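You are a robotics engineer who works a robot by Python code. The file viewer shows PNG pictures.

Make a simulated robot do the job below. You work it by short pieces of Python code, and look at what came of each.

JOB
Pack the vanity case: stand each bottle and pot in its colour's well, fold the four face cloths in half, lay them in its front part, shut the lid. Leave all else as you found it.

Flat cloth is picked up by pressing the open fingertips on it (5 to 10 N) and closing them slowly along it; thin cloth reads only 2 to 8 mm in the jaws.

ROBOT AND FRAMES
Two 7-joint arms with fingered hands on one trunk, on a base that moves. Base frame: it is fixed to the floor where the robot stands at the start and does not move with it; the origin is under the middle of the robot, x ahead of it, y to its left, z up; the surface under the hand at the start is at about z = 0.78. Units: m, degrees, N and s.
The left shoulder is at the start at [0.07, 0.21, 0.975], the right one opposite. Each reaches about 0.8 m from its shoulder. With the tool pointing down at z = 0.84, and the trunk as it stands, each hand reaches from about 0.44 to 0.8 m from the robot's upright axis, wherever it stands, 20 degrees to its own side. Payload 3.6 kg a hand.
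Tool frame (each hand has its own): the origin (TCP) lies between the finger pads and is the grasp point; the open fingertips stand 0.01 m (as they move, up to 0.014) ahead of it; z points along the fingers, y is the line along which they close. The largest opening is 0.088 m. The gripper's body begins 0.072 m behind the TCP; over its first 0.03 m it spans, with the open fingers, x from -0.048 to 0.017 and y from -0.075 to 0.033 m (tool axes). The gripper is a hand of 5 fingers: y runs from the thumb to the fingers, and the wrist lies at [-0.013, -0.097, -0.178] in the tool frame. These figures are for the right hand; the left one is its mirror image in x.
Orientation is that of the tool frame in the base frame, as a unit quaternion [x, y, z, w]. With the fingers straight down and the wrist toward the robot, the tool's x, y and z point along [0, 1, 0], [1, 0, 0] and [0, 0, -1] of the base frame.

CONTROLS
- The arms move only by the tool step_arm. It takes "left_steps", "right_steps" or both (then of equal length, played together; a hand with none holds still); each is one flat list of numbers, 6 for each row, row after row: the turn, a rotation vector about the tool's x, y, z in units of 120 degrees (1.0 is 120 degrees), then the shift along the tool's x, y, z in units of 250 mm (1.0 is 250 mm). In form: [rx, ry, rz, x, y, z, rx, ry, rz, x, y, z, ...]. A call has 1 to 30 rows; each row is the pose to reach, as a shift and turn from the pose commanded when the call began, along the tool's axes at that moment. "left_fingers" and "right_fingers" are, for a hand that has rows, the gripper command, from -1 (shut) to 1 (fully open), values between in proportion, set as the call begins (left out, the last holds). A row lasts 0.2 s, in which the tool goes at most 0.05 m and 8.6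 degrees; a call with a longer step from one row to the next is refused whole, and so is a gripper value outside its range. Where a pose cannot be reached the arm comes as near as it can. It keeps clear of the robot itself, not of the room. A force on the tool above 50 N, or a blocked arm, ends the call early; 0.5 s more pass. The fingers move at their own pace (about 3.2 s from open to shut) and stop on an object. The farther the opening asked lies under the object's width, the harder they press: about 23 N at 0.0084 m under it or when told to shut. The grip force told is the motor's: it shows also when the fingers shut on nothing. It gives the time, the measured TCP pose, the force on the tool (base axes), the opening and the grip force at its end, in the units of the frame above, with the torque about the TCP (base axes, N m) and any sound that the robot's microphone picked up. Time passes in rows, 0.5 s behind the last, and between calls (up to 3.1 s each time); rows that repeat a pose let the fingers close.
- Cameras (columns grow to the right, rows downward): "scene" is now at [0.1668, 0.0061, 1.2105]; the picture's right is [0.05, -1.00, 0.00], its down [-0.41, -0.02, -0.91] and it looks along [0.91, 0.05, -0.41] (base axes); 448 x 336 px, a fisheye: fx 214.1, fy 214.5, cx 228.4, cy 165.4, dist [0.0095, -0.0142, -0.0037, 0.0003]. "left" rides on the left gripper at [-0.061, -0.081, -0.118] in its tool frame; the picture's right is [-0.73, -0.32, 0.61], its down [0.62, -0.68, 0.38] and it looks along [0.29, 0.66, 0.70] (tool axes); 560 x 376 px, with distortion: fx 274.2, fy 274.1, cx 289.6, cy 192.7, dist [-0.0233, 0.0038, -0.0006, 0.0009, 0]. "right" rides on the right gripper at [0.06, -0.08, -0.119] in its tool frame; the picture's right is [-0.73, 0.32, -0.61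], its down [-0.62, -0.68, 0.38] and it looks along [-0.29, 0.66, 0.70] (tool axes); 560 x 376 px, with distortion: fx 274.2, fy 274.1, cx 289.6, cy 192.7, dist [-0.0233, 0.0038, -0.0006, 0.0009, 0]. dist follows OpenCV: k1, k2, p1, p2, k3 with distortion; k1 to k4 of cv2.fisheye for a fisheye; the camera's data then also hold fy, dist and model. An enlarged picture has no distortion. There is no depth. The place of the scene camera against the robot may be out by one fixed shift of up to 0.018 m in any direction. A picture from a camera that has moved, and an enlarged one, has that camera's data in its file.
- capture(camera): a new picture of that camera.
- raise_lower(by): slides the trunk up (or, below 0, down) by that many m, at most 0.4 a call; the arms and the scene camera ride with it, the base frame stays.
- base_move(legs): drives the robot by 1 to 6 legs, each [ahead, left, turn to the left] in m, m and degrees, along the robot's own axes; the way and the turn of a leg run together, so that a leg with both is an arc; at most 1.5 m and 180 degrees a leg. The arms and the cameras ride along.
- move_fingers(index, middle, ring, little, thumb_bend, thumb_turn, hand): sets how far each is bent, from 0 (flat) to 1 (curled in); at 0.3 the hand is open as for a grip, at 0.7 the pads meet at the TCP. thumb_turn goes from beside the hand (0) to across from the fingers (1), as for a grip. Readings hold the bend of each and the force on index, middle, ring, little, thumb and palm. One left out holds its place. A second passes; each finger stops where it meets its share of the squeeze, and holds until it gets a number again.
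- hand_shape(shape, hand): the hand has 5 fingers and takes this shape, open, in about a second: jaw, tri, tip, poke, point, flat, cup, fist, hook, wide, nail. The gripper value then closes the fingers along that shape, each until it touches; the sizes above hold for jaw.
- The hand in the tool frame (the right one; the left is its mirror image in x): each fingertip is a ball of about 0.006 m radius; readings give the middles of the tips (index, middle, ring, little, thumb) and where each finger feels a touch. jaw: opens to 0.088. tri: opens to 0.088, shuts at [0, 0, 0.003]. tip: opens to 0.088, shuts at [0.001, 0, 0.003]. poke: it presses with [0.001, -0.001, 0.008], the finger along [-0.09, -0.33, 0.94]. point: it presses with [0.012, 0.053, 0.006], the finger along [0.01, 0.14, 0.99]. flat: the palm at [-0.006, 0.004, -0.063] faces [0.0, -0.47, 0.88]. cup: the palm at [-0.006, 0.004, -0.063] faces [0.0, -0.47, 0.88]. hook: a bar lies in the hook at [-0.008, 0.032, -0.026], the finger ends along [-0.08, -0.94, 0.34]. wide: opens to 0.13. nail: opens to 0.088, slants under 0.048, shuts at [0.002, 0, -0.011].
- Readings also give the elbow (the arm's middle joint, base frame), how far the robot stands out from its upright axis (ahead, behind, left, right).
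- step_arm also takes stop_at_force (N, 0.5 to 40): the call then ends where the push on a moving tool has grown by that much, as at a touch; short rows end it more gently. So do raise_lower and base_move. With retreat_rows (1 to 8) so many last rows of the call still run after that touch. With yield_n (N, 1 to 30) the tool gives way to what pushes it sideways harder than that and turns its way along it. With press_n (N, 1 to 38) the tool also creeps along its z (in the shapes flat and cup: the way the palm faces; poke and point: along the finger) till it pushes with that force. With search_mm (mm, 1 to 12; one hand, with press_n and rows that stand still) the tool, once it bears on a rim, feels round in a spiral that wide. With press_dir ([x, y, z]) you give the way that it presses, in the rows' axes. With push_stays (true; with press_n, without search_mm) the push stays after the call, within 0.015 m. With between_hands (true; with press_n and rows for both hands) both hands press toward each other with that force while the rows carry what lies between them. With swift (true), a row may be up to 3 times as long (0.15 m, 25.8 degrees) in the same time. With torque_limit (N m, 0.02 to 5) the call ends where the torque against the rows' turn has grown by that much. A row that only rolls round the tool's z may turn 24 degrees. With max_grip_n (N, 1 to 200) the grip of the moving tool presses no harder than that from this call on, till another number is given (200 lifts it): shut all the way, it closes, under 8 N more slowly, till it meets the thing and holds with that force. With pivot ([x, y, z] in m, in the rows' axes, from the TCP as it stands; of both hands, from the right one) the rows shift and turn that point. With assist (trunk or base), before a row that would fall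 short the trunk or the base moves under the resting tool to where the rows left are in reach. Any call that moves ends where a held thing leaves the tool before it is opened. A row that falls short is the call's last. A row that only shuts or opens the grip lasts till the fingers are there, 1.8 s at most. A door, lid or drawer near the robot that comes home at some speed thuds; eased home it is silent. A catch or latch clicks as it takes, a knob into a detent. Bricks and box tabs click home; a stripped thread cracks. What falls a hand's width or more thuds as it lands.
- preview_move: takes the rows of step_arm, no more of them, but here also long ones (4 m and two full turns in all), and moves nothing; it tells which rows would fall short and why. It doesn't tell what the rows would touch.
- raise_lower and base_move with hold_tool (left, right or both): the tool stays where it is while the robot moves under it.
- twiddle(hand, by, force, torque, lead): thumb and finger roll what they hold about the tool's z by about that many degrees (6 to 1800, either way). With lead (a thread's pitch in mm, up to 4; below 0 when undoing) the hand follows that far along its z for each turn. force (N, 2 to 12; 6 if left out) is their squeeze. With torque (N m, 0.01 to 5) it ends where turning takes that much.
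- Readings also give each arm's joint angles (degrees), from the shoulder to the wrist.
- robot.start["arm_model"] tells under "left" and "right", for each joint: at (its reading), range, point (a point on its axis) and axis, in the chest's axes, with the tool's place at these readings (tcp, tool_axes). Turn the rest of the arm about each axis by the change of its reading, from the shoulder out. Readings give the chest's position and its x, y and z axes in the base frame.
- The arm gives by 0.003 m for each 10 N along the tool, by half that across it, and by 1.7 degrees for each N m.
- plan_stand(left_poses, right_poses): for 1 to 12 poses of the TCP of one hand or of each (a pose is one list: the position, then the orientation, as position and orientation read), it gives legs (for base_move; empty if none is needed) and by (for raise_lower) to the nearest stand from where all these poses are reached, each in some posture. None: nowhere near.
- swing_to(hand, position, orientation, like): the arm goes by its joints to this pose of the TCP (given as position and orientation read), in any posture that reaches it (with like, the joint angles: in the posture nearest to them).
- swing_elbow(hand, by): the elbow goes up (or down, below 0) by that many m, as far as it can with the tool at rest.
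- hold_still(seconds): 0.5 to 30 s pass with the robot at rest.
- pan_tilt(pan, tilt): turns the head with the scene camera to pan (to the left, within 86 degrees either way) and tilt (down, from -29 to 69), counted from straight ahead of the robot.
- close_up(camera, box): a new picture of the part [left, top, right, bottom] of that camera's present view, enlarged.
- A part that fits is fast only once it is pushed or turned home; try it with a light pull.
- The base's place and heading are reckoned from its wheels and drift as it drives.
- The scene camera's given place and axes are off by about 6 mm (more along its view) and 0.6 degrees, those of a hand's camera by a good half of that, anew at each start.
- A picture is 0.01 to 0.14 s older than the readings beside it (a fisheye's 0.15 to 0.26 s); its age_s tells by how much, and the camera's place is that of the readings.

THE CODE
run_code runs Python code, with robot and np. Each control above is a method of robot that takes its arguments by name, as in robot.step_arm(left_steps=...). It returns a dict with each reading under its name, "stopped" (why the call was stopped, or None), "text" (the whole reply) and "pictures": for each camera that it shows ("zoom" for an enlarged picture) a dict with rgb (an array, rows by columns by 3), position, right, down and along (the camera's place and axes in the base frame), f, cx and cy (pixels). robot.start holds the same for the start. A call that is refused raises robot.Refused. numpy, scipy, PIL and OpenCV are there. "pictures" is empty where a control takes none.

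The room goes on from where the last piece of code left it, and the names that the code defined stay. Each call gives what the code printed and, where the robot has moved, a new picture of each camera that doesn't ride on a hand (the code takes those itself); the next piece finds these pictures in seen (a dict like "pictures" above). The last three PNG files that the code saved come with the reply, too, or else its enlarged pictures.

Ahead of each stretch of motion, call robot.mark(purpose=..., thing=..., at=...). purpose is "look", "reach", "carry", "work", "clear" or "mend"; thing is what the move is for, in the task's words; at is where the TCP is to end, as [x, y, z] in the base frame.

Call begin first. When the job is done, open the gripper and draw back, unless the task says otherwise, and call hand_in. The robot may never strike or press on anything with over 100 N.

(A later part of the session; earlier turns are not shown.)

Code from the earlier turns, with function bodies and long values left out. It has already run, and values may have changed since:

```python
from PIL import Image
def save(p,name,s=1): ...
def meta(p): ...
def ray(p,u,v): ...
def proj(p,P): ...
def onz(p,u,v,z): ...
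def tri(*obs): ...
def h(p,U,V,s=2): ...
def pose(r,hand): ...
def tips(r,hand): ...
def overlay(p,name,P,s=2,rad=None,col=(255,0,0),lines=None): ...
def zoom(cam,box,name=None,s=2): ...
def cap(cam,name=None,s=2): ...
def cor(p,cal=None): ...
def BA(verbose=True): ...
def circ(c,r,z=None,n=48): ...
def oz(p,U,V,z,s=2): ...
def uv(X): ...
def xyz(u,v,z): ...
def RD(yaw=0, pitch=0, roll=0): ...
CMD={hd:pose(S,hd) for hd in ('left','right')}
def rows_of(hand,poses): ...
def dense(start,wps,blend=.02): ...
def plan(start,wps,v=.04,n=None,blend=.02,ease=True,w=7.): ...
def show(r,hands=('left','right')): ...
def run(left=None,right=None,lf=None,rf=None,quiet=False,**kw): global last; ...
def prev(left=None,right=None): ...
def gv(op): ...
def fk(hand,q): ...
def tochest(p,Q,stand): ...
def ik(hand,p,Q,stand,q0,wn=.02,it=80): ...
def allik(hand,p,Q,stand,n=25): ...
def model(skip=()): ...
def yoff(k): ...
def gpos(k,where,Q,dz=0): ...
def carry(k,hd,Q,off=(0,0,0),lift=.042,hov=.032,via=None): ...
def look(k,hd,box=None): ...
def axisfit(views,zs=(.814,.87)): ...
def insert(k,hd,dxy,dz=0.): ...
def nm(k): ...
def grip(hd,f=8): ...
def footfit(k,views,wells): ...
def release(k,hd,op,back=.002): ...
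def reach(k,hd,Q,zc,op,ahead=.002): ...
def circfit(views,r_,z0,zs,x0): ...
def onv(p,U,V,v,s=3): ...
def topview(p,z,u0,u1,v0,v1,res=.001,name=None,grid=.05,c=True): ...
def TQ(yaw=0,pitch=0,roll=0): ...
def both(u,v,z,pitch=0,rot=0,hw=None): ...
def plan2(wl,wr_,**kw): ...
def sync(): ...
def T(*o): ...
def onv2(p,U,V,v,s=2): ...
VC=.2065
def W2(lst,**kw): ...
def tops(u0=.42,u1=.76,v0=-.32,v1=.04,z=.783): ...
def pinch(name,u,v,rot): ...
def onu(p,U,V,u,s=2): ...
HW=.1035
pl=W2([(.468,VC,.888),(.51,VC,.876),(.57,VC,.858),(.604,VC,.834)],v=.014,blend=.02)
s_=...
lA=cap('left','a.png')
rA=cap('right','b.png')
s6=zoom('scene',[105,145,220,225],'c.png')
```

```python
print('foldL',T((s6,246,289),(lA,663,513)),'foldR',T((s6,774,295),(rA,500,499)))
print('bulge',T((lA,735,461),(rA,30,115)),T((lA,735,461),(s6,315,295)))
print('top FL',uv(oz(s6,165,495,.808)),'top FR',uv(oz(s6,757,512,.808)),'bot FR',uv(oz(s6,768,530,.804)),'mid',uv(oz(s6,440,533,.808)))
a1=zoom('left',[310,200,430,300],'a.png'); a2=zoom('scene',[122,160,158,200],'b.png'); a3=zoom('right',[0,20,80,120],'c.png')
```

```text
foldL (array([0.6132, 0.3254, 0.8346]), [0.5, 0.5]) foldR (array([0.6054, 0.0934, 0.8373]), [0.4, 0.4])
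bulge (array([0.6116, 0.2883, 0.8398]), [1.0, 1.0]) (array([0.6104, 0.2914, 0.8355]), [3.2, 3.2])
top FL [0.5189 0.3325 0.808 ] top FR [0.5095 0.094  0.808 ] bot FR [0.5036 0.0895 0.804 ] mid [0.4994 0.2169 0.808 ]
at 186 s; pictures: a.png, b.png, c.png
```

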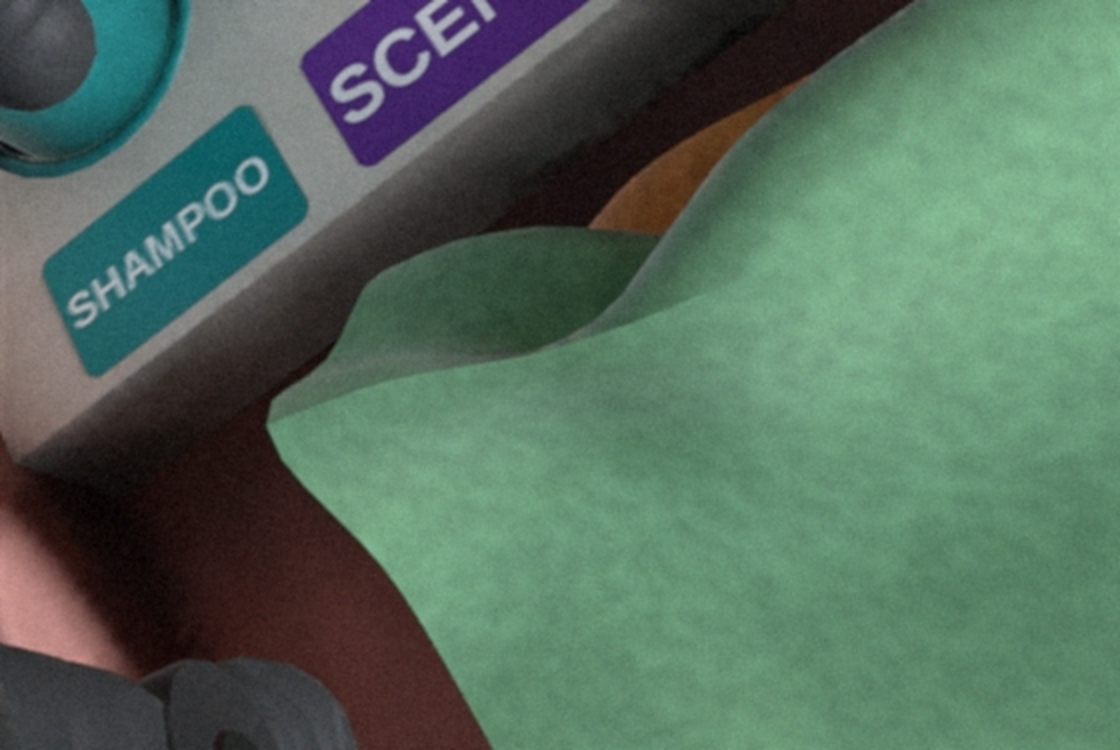

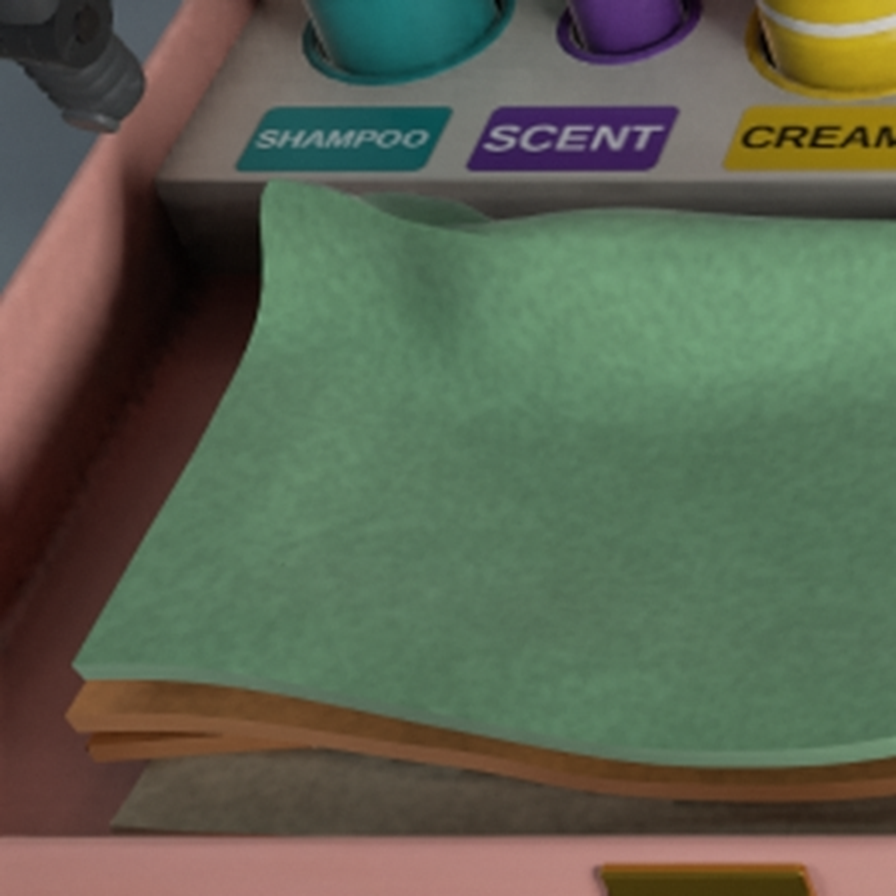

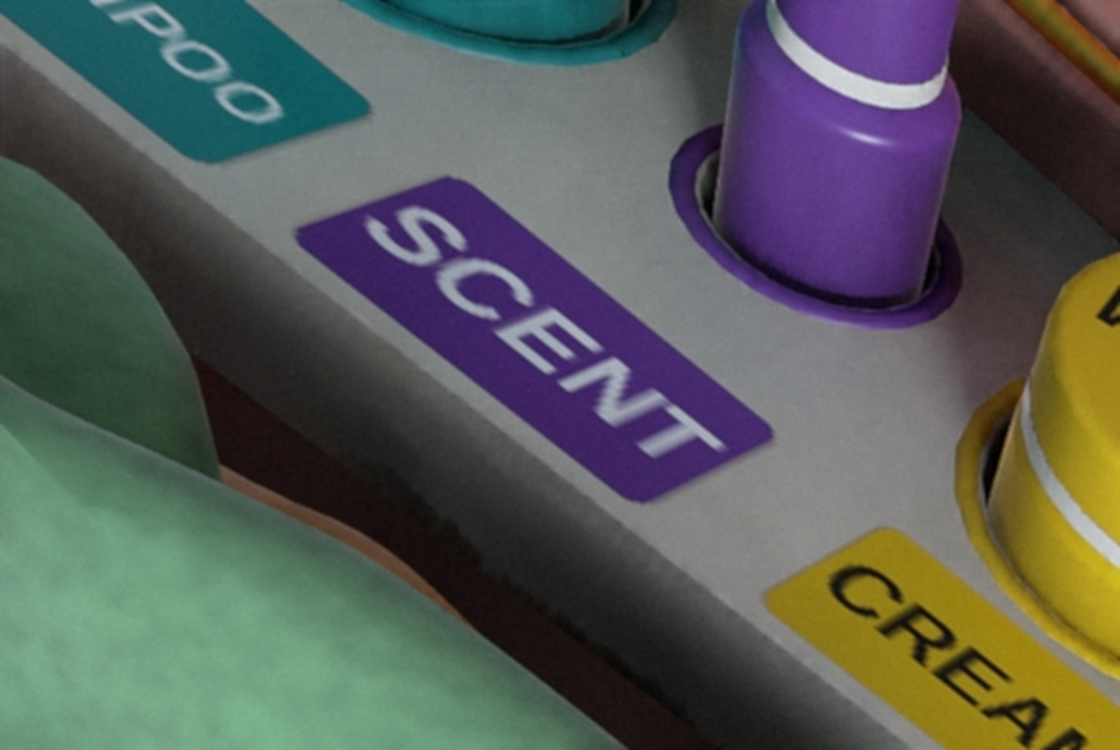

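```python
from scipy.ndimage import gaussian_filter
def shade(p,z,name):
    raw=topview(p,z,.47,.65,.06,.36,res=.0003,name='t.png',grid=.02).astype(float)
    g=raw[...,1]; m=(raw[...,1]>raw[...,0]*1.15)&(raw[...,1]>50)
    mm=m.astype(float); s1=gaussian_filter(g*mm,7)/(gaussian_filter(mm,7)+1e-6); s2=gaussian_filter(g*mm,60)/(gaussian_filter(mm,60)+1e-6)
    o=np.clip(128+(s1/(s2+1e-6)-1)*1100,0,255)*m
    return np.hstack([np.array(Image.open('t.png')),np.repeat(o[...,None],3,2).astype(np.uint8)])
zl_=zoom('left',[330,150,560,376]); 
Image.fromarray(np.vstack([shade(s6,.812,''),shade(lA,.812,''),shade(rA,.812,'')])).save('a.png')
```

```text
at 186 s; pictures: t.png, a.png
```

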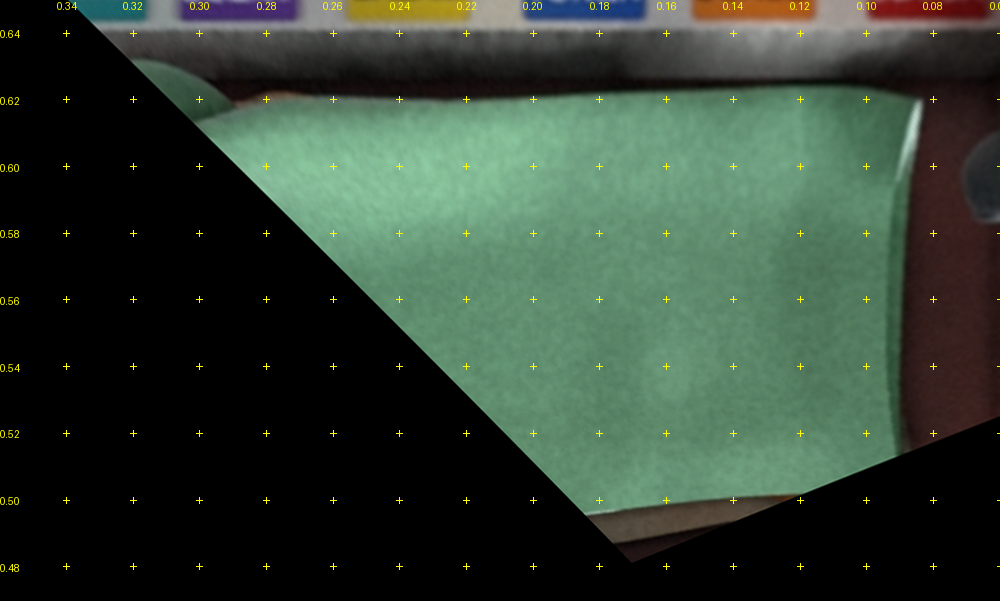

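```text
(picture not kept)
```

```python
sync()
robot.mark(purpose='reach',thing='teal face cloth',at=[float(x) for x in xyz(.771,-.314,.793)])
pl=plan2([(xyz(.545,.21,.945),TQ())],[(xyz(.61,-.04,.90),TQ()),(xyz(.765,-.31,.835),TQ(-8)),(xyz(.771,-.314,.798),TQ(-8))],v=.04,blend=.035)
t_=prev(**pl); print(len(pl['left']),t_[:200]); assert 'every row' in t_
t_=prev(right=[pl['right'][-1],(xyz(.771,-.314,.79),TQ(-8)),(xyz(.5,-.03,.79),TQ(-8))]); print(t_[:200])
r=run(**pl,lf=gv(.05),rf=gv(.022)); print(r['right_joint angles'],uv(r['right_elbow']))
rA=cap('right','a.png'); lA=cap('left','b.png')
```

```text
14 every row is in reach
left fingertips at the last pose, as now bent (base frame): [[0.601, 0.099, 0.942], [0.603, 0.113, 0.942], [0.571, 0.133, 0.992], [0.572, 0.143, 0.997], [0.544, 0.116, 0.942]]
ri
every row is in reach
right fingertips at the last pose, as now bent (base frame): [[0.516, -0.12, 0.787], [0.512, -0.133, 0.787], [0.475, -0.136, 0.837], [0.47, -0.145, 0.842], [0.459, -0.108, 0.788]
t 190.0 stopped None
  left [0.5737 0.1105 0.9456] uv [0.5453 0.2097 0.9456] err mm [ 0.3 -0.3  0.6] deg 0.6 F [0.0, 0.6, 0.0] open 0.0488 grip 0.1 ff [0.1, 0.1, 0.0, 0.0, 0.0, 0.0]
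  right [ 0.7033 -0.444   0.798 ] uv [ 0.7704 -0.3133  0.798 ] err mm [-0.4  0.7 -0. ] deg 0.3 F [0.1, 0.0, -0.6] open 0.0205 grip 0.1 ff [0.0, 0.0, 0.0, 0.1, 0.1, 0.0]
[90.0, 40.3, -113.4, 40.8, 93.0, -39.9, 24.5] [ 0.3843 -0.3255  1.045 ]
at 190 s; pictures: scene, a.png, b.png
```

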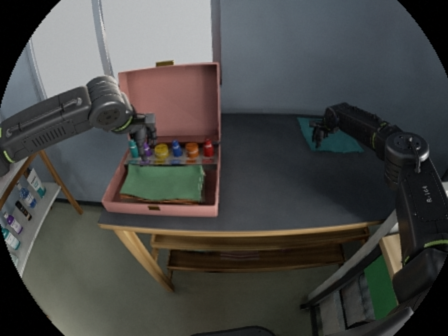

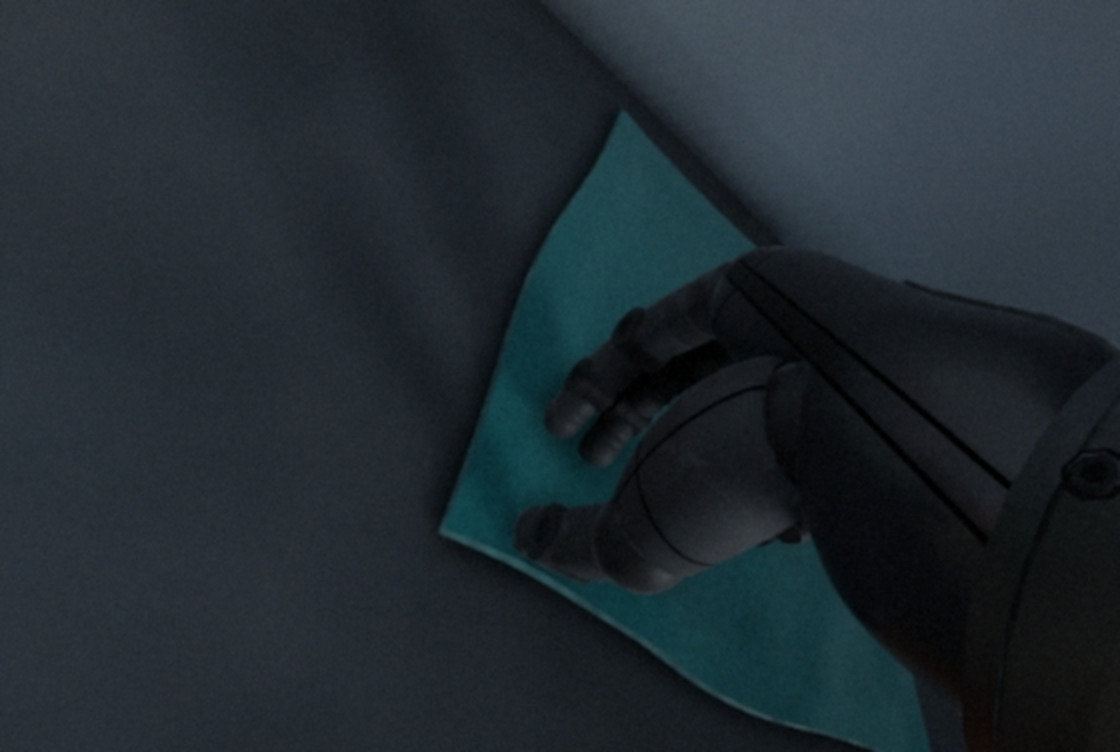

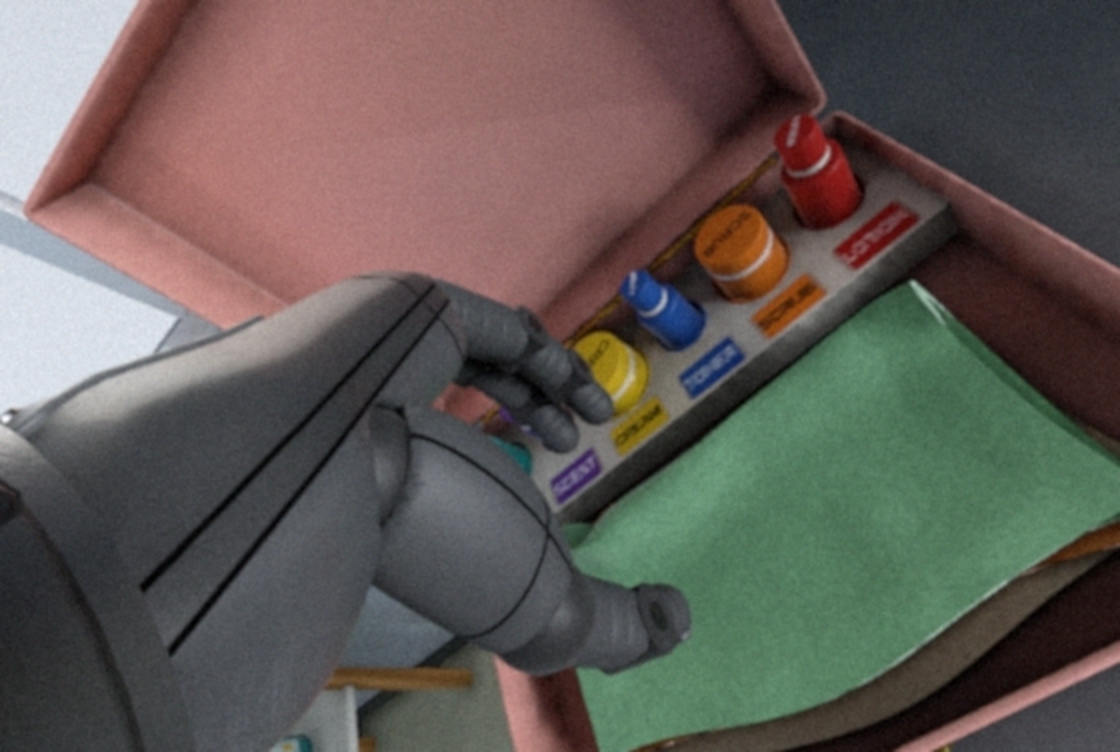

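```python
robot.mark(purpose='carry',thing='teal face cloth',at=[float(x) for x in xyz(.492,-.027,.793)])
r=run(right=[(xyz(.771,-.314,.7935),TQ(-8))]*3,press_n=5)
z_=r['right_position'][2]
ps=plan(CMD['right'],[(xyz(.492,-.027,z_),TQ(-8))],v=.024)
r=run(right=ps,press_n=5)
s6,lA,rA=tops(.44,.8); save(s6,'b.png',2); save(rA,'c.png',2)
```

```text
t 191.0 stopped None
  right [ 0.7038 -0.4441  0.792 ] uv [ 0.771  -0.3134  0.792 ] err mm [ 0.1  0.6 -1.5] deg 0.3 F [0.0, -1.1, 7.3] open 0.021 grip 0.0 ff [0.0, 0.1, 0.0, 0.0, 0.1, 0.0]
t 195.2 stopped None
  right [ 0.4809 -0.1138  0.7923] uv [ 0.4934 -0.0274  0.7923] err mm [ 1.3 -0.7  0.3] deg 0.3 F [3.3, -4.6, 6.7] open 0.0192 grip 0.7 ff [0.1, 0.1, 0.1, 0.0, 0.0, 0.0]
at 195 s; pictures: scene, a.png, b.png, c.png
```

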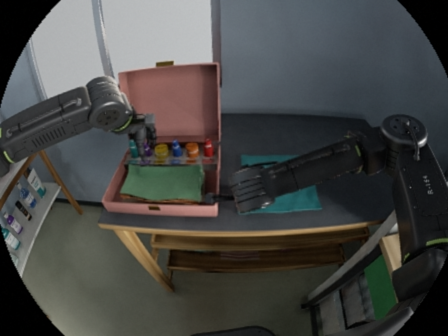

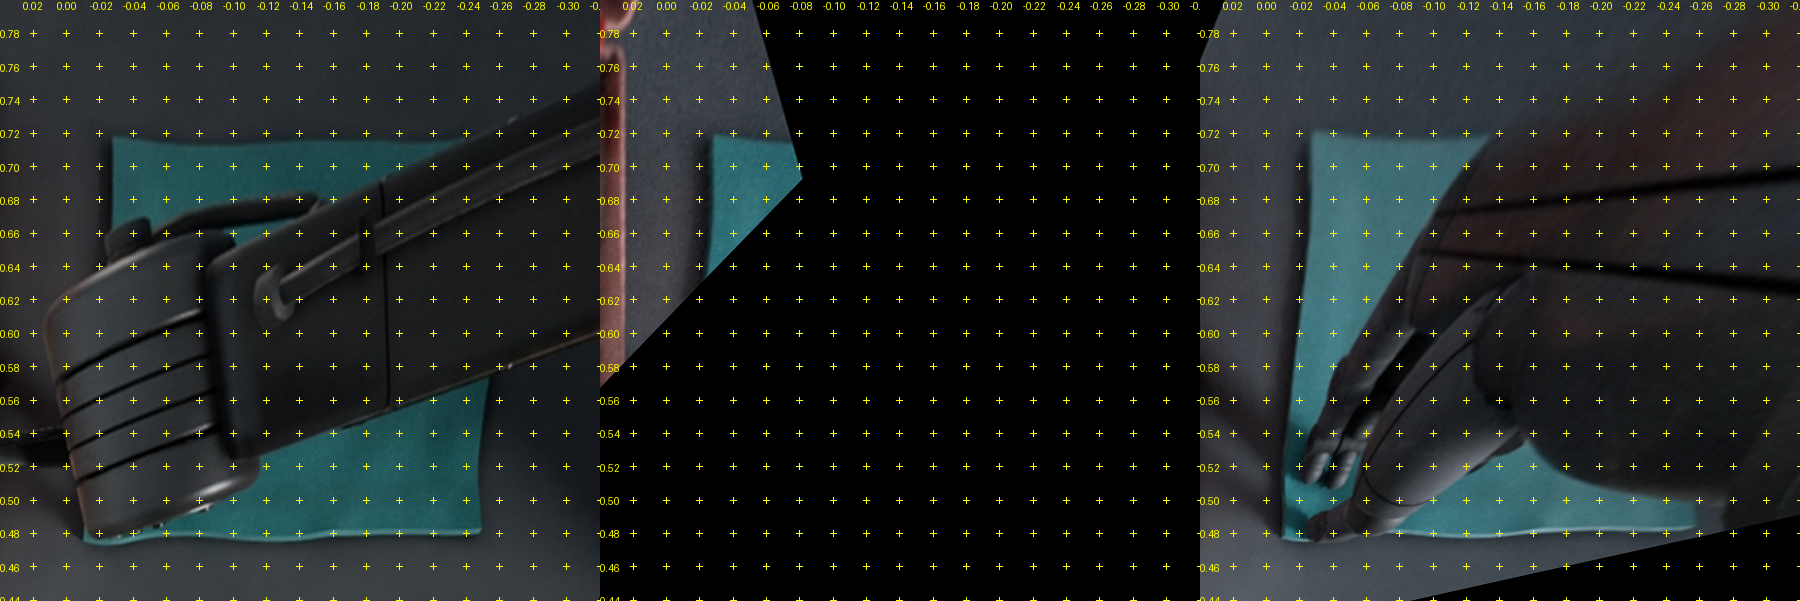

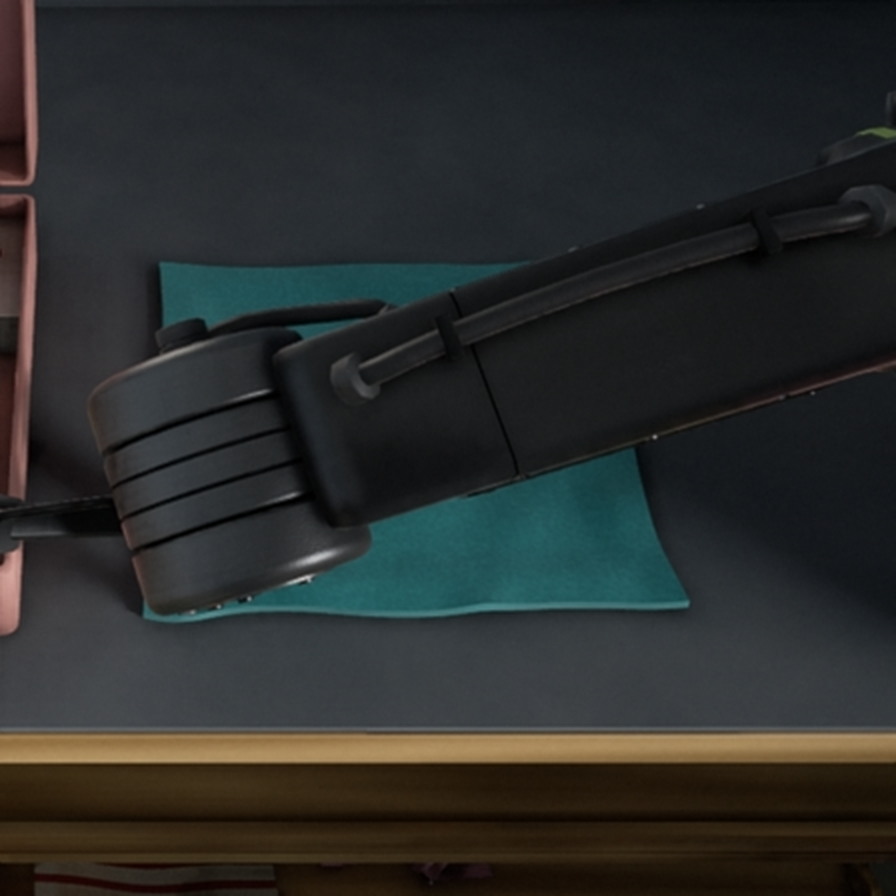

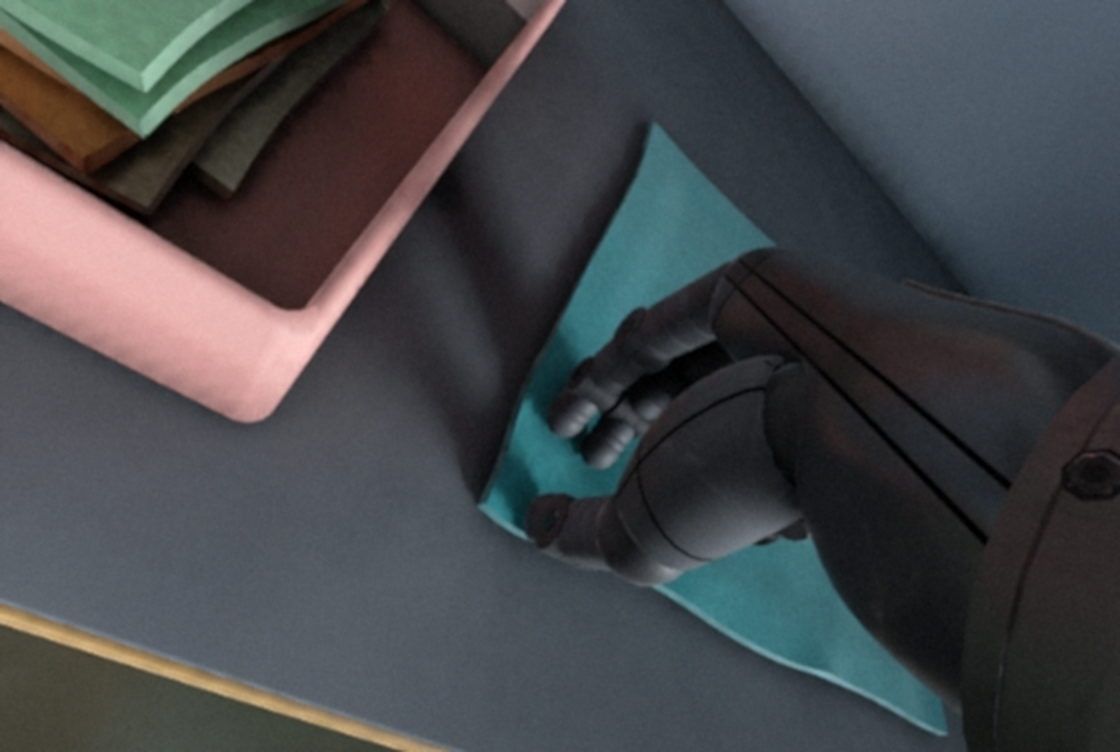

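```python
HW=.094
robot.mark(purpose='reach',thing='teal face cloth',at=[float(x) for x in xyz(.594,-.232,.793)])
t1=both(.595,-.138,.84,rot=-1)
CMD['right']=(CMD['right'][0]-[0,0,.003],CMD['right'][1])
pl=plan2([(xyz(.58,.09,.92),TQ()),(t1['left'][0]+[0,0,.025],t1['left'][1]),t1['left']],[(xyz(.495,-.03,.83),TQ(-8)),(xyz(.55,-.15,.85),TQ(-4)),t1['right']],v=.034,blend=.025)
t_=prev(**pl); print(t_[:150])
assert 'every row' in t_
r=run(**pl,lf=gv(.05),rf=gv(.05))
s6,lA,rA=tops(.44,.78)
```

```text
every row is in reach
left fingertips at the last pose, as now bent (base frame): [[0.609, -0.162, 0.837], [0.612, -0.147, 0.837], [0.578, -0.126, 0.8
t 197.9 stopped None
  left [ 0.58   -0.1485  0.8394] uv [ 0.5971 -0.0441  0.8394] err mm [ 0.4 -0.2 -0.6] deg 0.5 F [-0.6, 0.4, 0.1] open 0.049 grip 0.1 ff [0.1, 0.1, 0.1, 0.1, 0.0, 0.0]
  right [ 0.5424 -0.3319  0.8391] uv [ 0.5923 -0.2313  0.8391] err mm [-0.9  0.9 -0.9] deg 0.4 F [0.3, 0.1, -0.7] open 0.0505 grip 0.1 ff [0.0, 0.0, 0.0, 0.0, 0.1, 0.0]
at 198 s; pictures: scene, t.png, a.png
```

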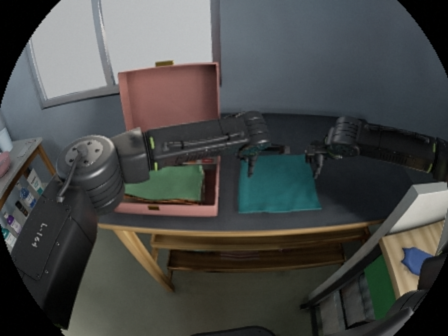

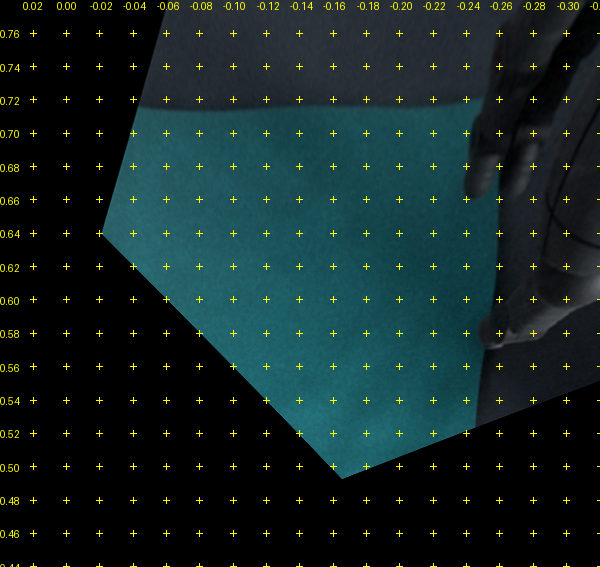

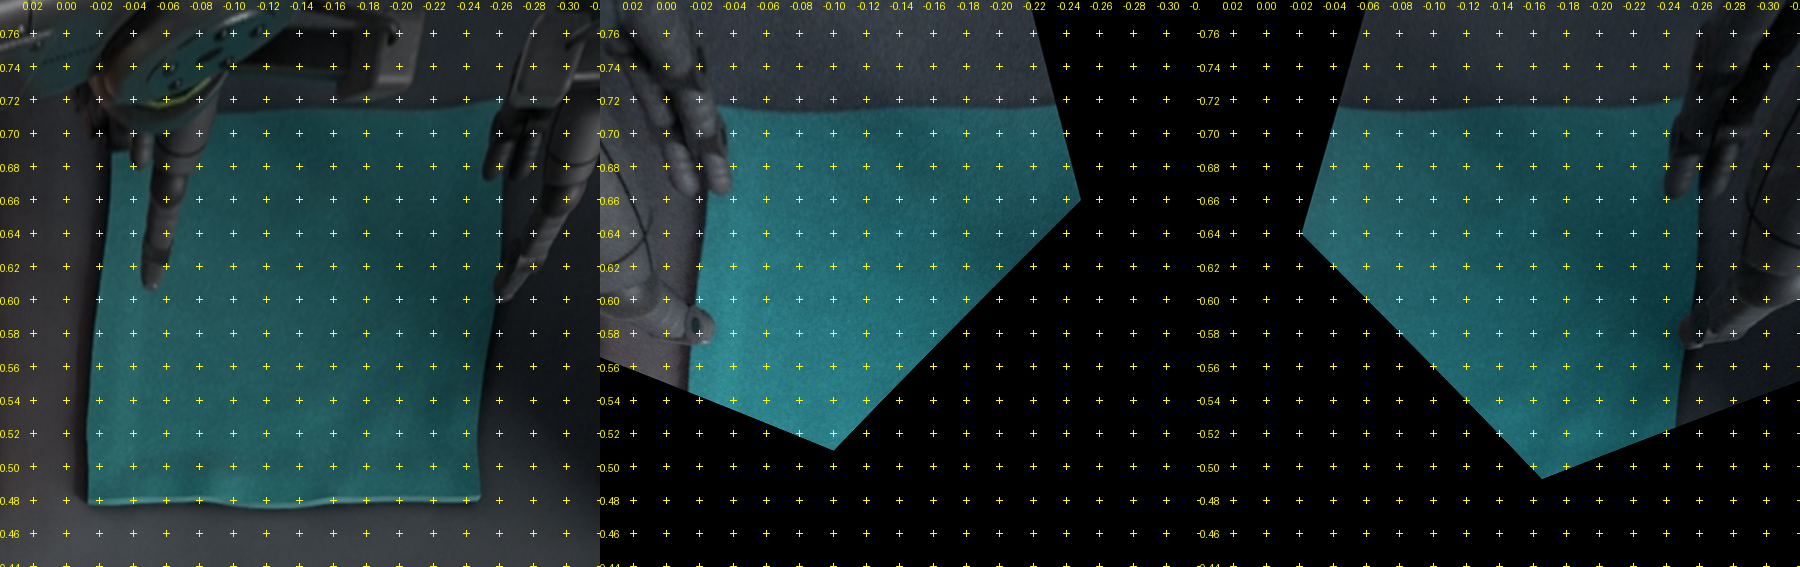

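```python
sync()
L0=(xyz(.595,-.043,.7935),TQ(-5)); R0_=(xyz(.596,-.231,.7935),TQ(-5))
pl=plan2([(L0[0]+[0,0,.015],L0[1]),L0],[(R0_[0]+[0,0,.015],R0_[1]),R0_],v=.015,blend=.01)
r=run(**pl)
robot.mark(purpose='work',thing='teal face cloth',at=[float(x) for x in xyz(.59,-.231,.93)])
r=run(left=[L0]*3,right=[R0_]*3,press_n=8)
r=run(left=[CMD['left']]*8,right=[CMD['right']]*8,lf=-1,rf=-1,press_n=8,max_grip_n=20)
print(r['left_fingertips'],r['right_fingertips'])
s6,lA,rA=tops(.44,.78); save(lA,'b.png',2); save(rA,'c.png',2)
```

```text
t 200.0 stopped None
  left [ 0.5779 -0.1467  0.7939] uv [ 0.5947 -0.0427  0.7939] err mm [-0.3  0.3  0.4] deg 0.4 F [-0.1, -0.3, 1.0] open 0.049 grip 0.1 ff [0.0, 0.0, 0.0, 0.1, 0.1, 0.1]
  right [ 0.5462 -0.3323  0.794 ] uv [ 0.5961 -0.231   0.794 ] err mm [ 0.1 -0.1  0.5] deg 0.2 F [-0.1, 0.4, 0.6] open 0.0515 grip 0.0 ff [0.0, 0.1, 0.0, 0.0, 0.0, 0.1]
t 201.3 stopped None
  left [ 0.5775 -0.1469  0.7925] uv [ 0.5943 -0.043   0.7925] err mm [-0.7  0.1 -1. ] deg 0.4 F [-0.7, -1.1, 7.0] open 0.05 grip 0.1 ff [0.0, 0.0, 0.0, 0.0, 0.0, 0.0]
  right [ 0.5466 -0.3325  0.7918] uv [ 0.5966 -0.2312  0.7918] err mm [ 0.5 -0.3 -1.7] deg 0.2 F [-2.3, 0.6, 5.7] open 0.0485 grip 0.1 ff [0.0, 0.0, 0.1, 0.1, 0.0, 0.1]
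t 206.0 stopped None
  left [ 0.5792 -0.1463  0.7928] uv [ 0.5959 -0.0421  0.7928] err mm [1.7 0.6 0.3] deg 0.3 F [3.6, 0.7, 8.1] open 0.0105 grip 20.1 ff [0.1, 0.0, 0.1, 0.0, 0.0, 0.1]
  right [ 0.5465 -0.3319  0.792 ] uv [ 0.5964 -0.2306  0.792 ] err mm [-0.1  0.6  0.2] deg 0.2 F [-1.2, 0.8, 7.8] open 0.0 grip 19.6 ff [0.1, 0.1, 0.0, 0.0, 0.0, 0.1]
[[-0.0071, 0.0131, 0.004], [0.0096, 0.0107, 0.0022], [0.0202, -0.0042, -0.0557], [0.0313, -0.0042, -0.0589], [-0.0004, -0.0031, -0.0005]] [[0.0085, 0.0036, 0.0042], [-0.0053, 0.003, 0.0008], [-0.0207, -0.0047, -0.0558], [-0.0313, -0.0047, -0.0594], [0.0041, -0.0082, 0.0017]]
at 206 s; pictures: scene, a.png, b.png, c.png
```

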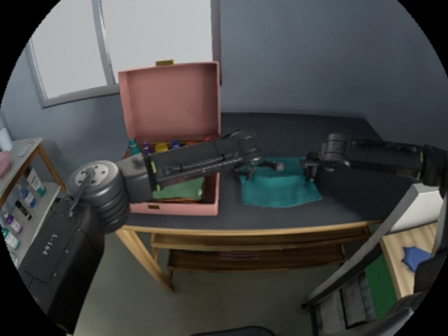

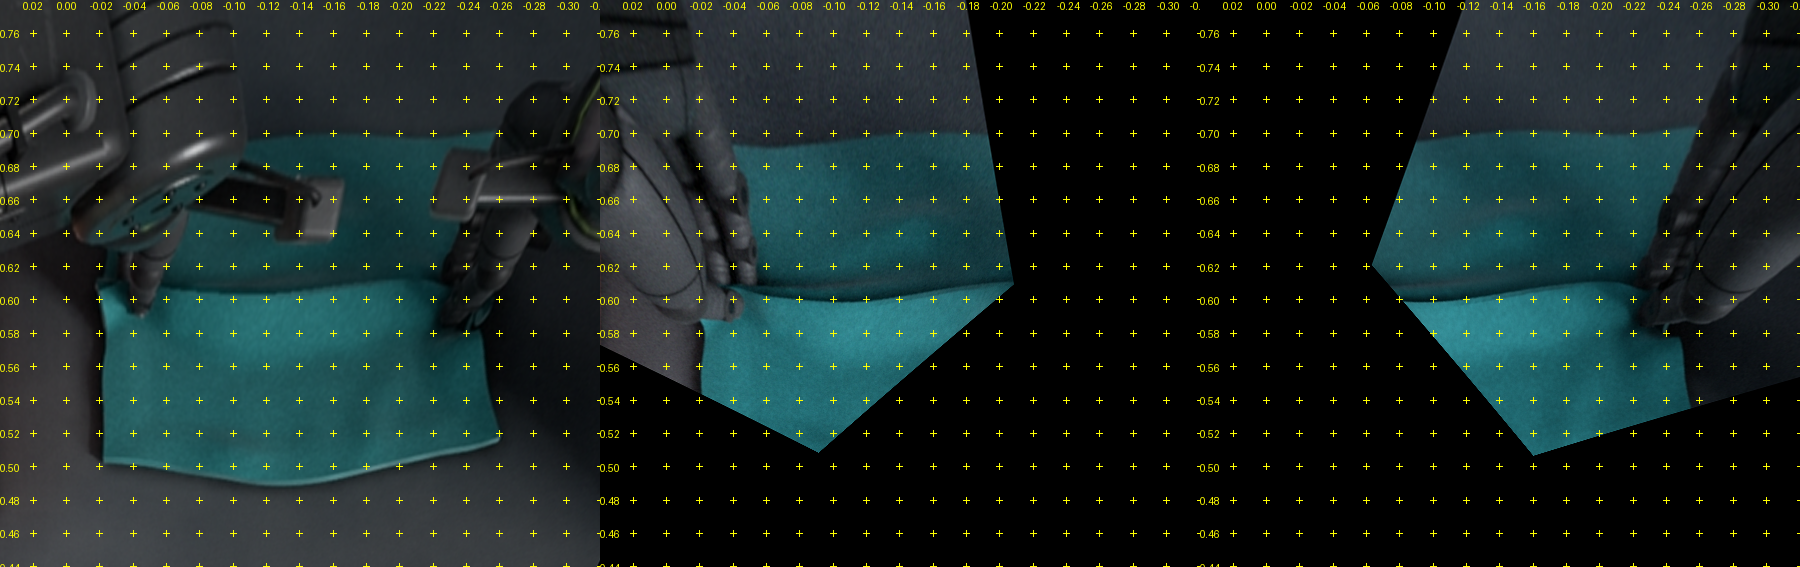

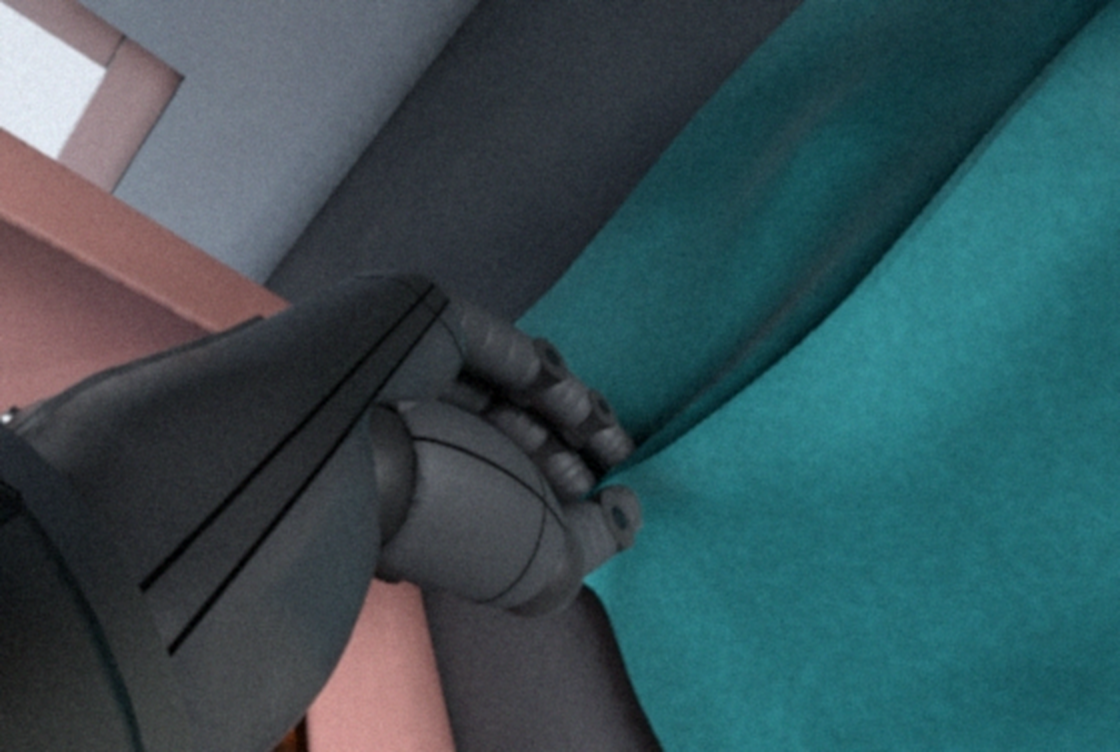

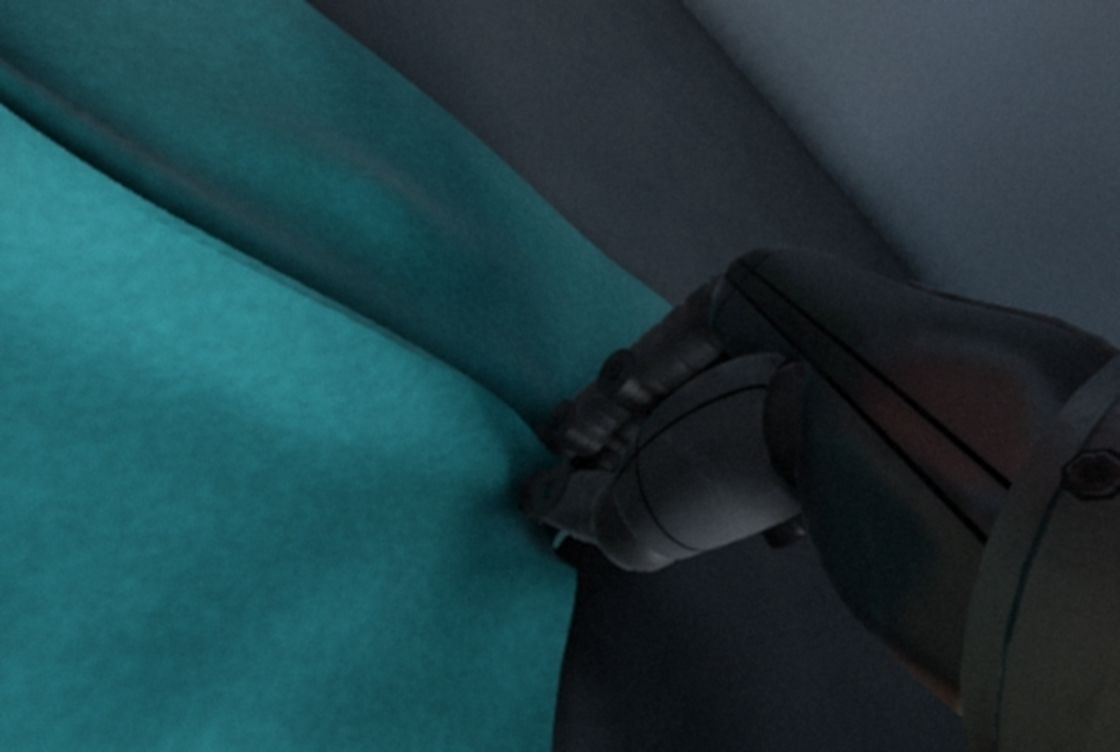

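```python
sync()
for hd in CMD: CMD[hd]=(CMD[hd][0]-[0,0,.003],CMD[hd][1])
HW=.0945
r=run(**W2([(.594,-.1365,.93,0,0),(.565,-.09,.958,0,0,.096)],v=.022,blend=.02))
lA=cap('left','a.png'); rA=cap('right','b.png'); s6=zoom('scene',[190,100,350,240],'c.png')
```

```text
t 208.9 stopped None
  left [ 0.5569 -0.094   0.9566] uv [0.5648 0.0054 0.9566] err mm [-0.3 -0.5 -1.4] deg 0.4 F [-0.3, -1.1, -0.1] open 0.0032 grip 20.3 ff [0.0, 0.0, 0.0, 0.1, 0.0, 0.0]
  right [ 0.5249 -0.2828  0.9575] uv [ 0.5665 -0.186   0.9575] err mm [ 1.4 -0.3 -0.5] deg 0.1 F [0.9, 0.6, -0.9] open 0.0 grip 19.8 ff [0.1, 0.0, 0.0, 0.0, 0.0, 0.0]
at 211 s; pictures: scene, a.png, b.png, c.png
```

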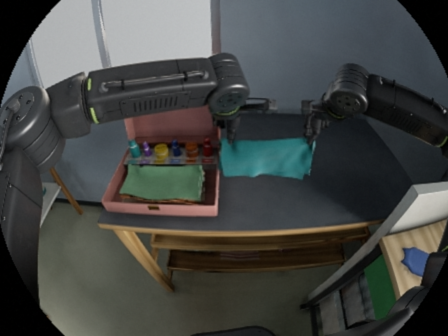

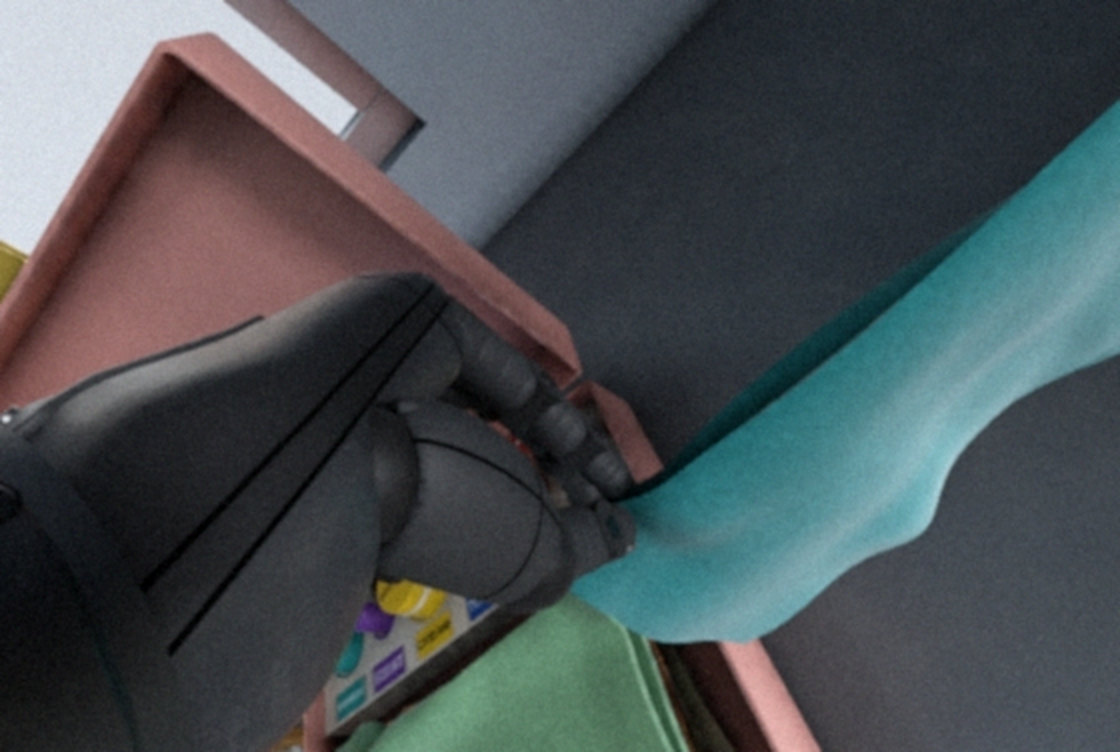

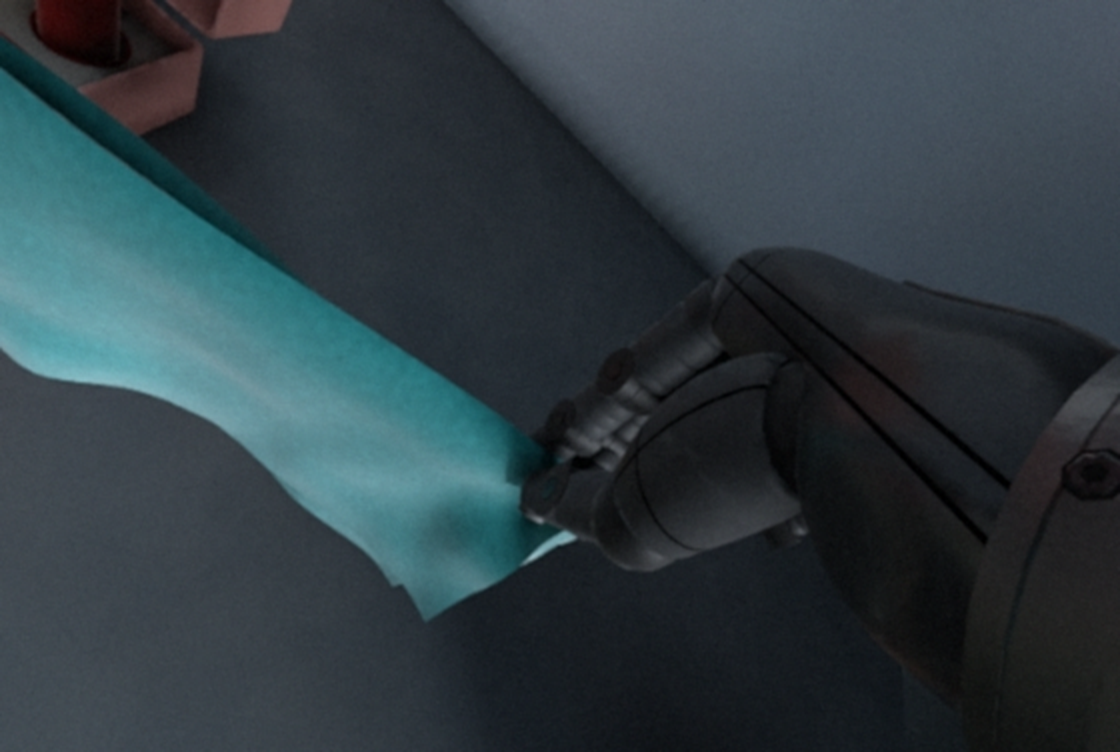

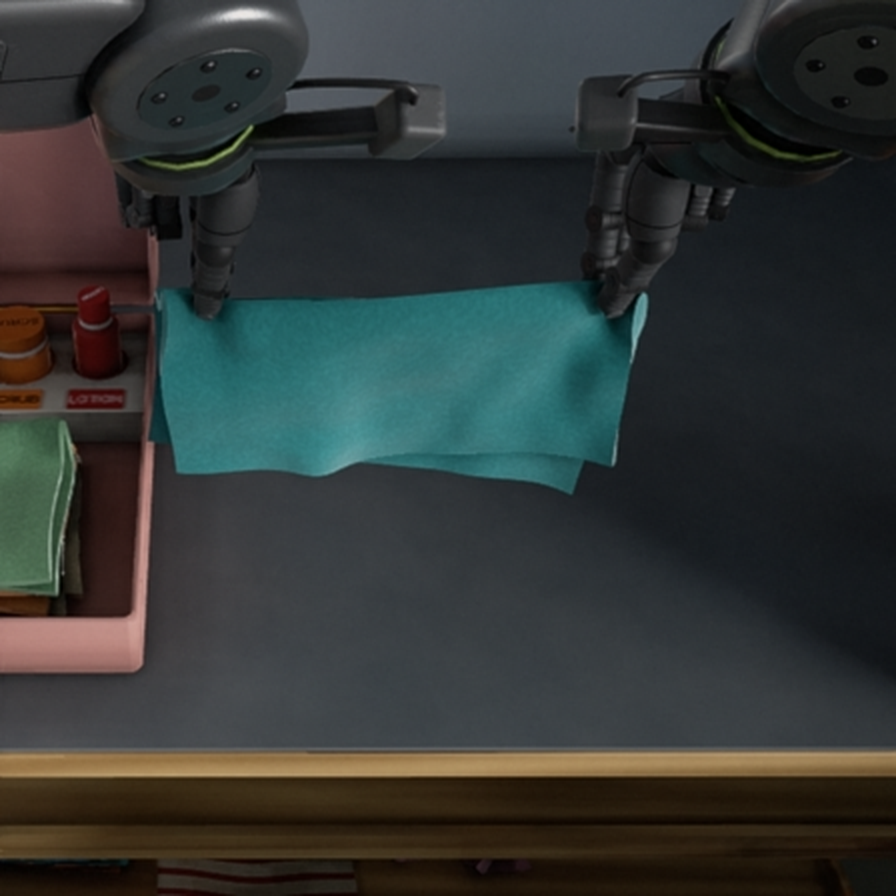

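```python
print('NR',T((s6,615,465),(rA,427,621)),'FR',T((s6,573,493),(rA,391,585)))
print('NL',T((s6,177,473),(lA,757,640)))
for u_ in (.55,.56,.57,.58): print('FL',onu(s6,150,441,u_),'NL',onu(s6,177,473,u_))
a1=zoom('scene',[212,140,252,192],'a.png'); a2=zoom('scene',[275,140,320,192],'b.png'); a3=zoom('left',[270,220,420,335],'c.png')
```

```text
NR (array([ 0.5403, -0.2034,  0.8612]), [1.1, 1.1]) FR (array([ 0.554 , -0.1931,  0.826 ]), [1.3, 1.3])
NL (array([0.5415, 0.0235, 0.8539]), [2.4, 2.4])
FL [0.55   0.0396 0.8709] NL [0.55   0.0259 0.847 ]
FL [0.56   0.0403 0.8615] NL [0.56   0.0262 0.8369]
FL [0.57  0.041 0.852] NL [0.57   0.0266 0.8269]
FL [0.58   0.0417 0.8426] NL [0.58   0.0269 0.8169]
at 211 s; pictures: a.png, b.png, c.png
```

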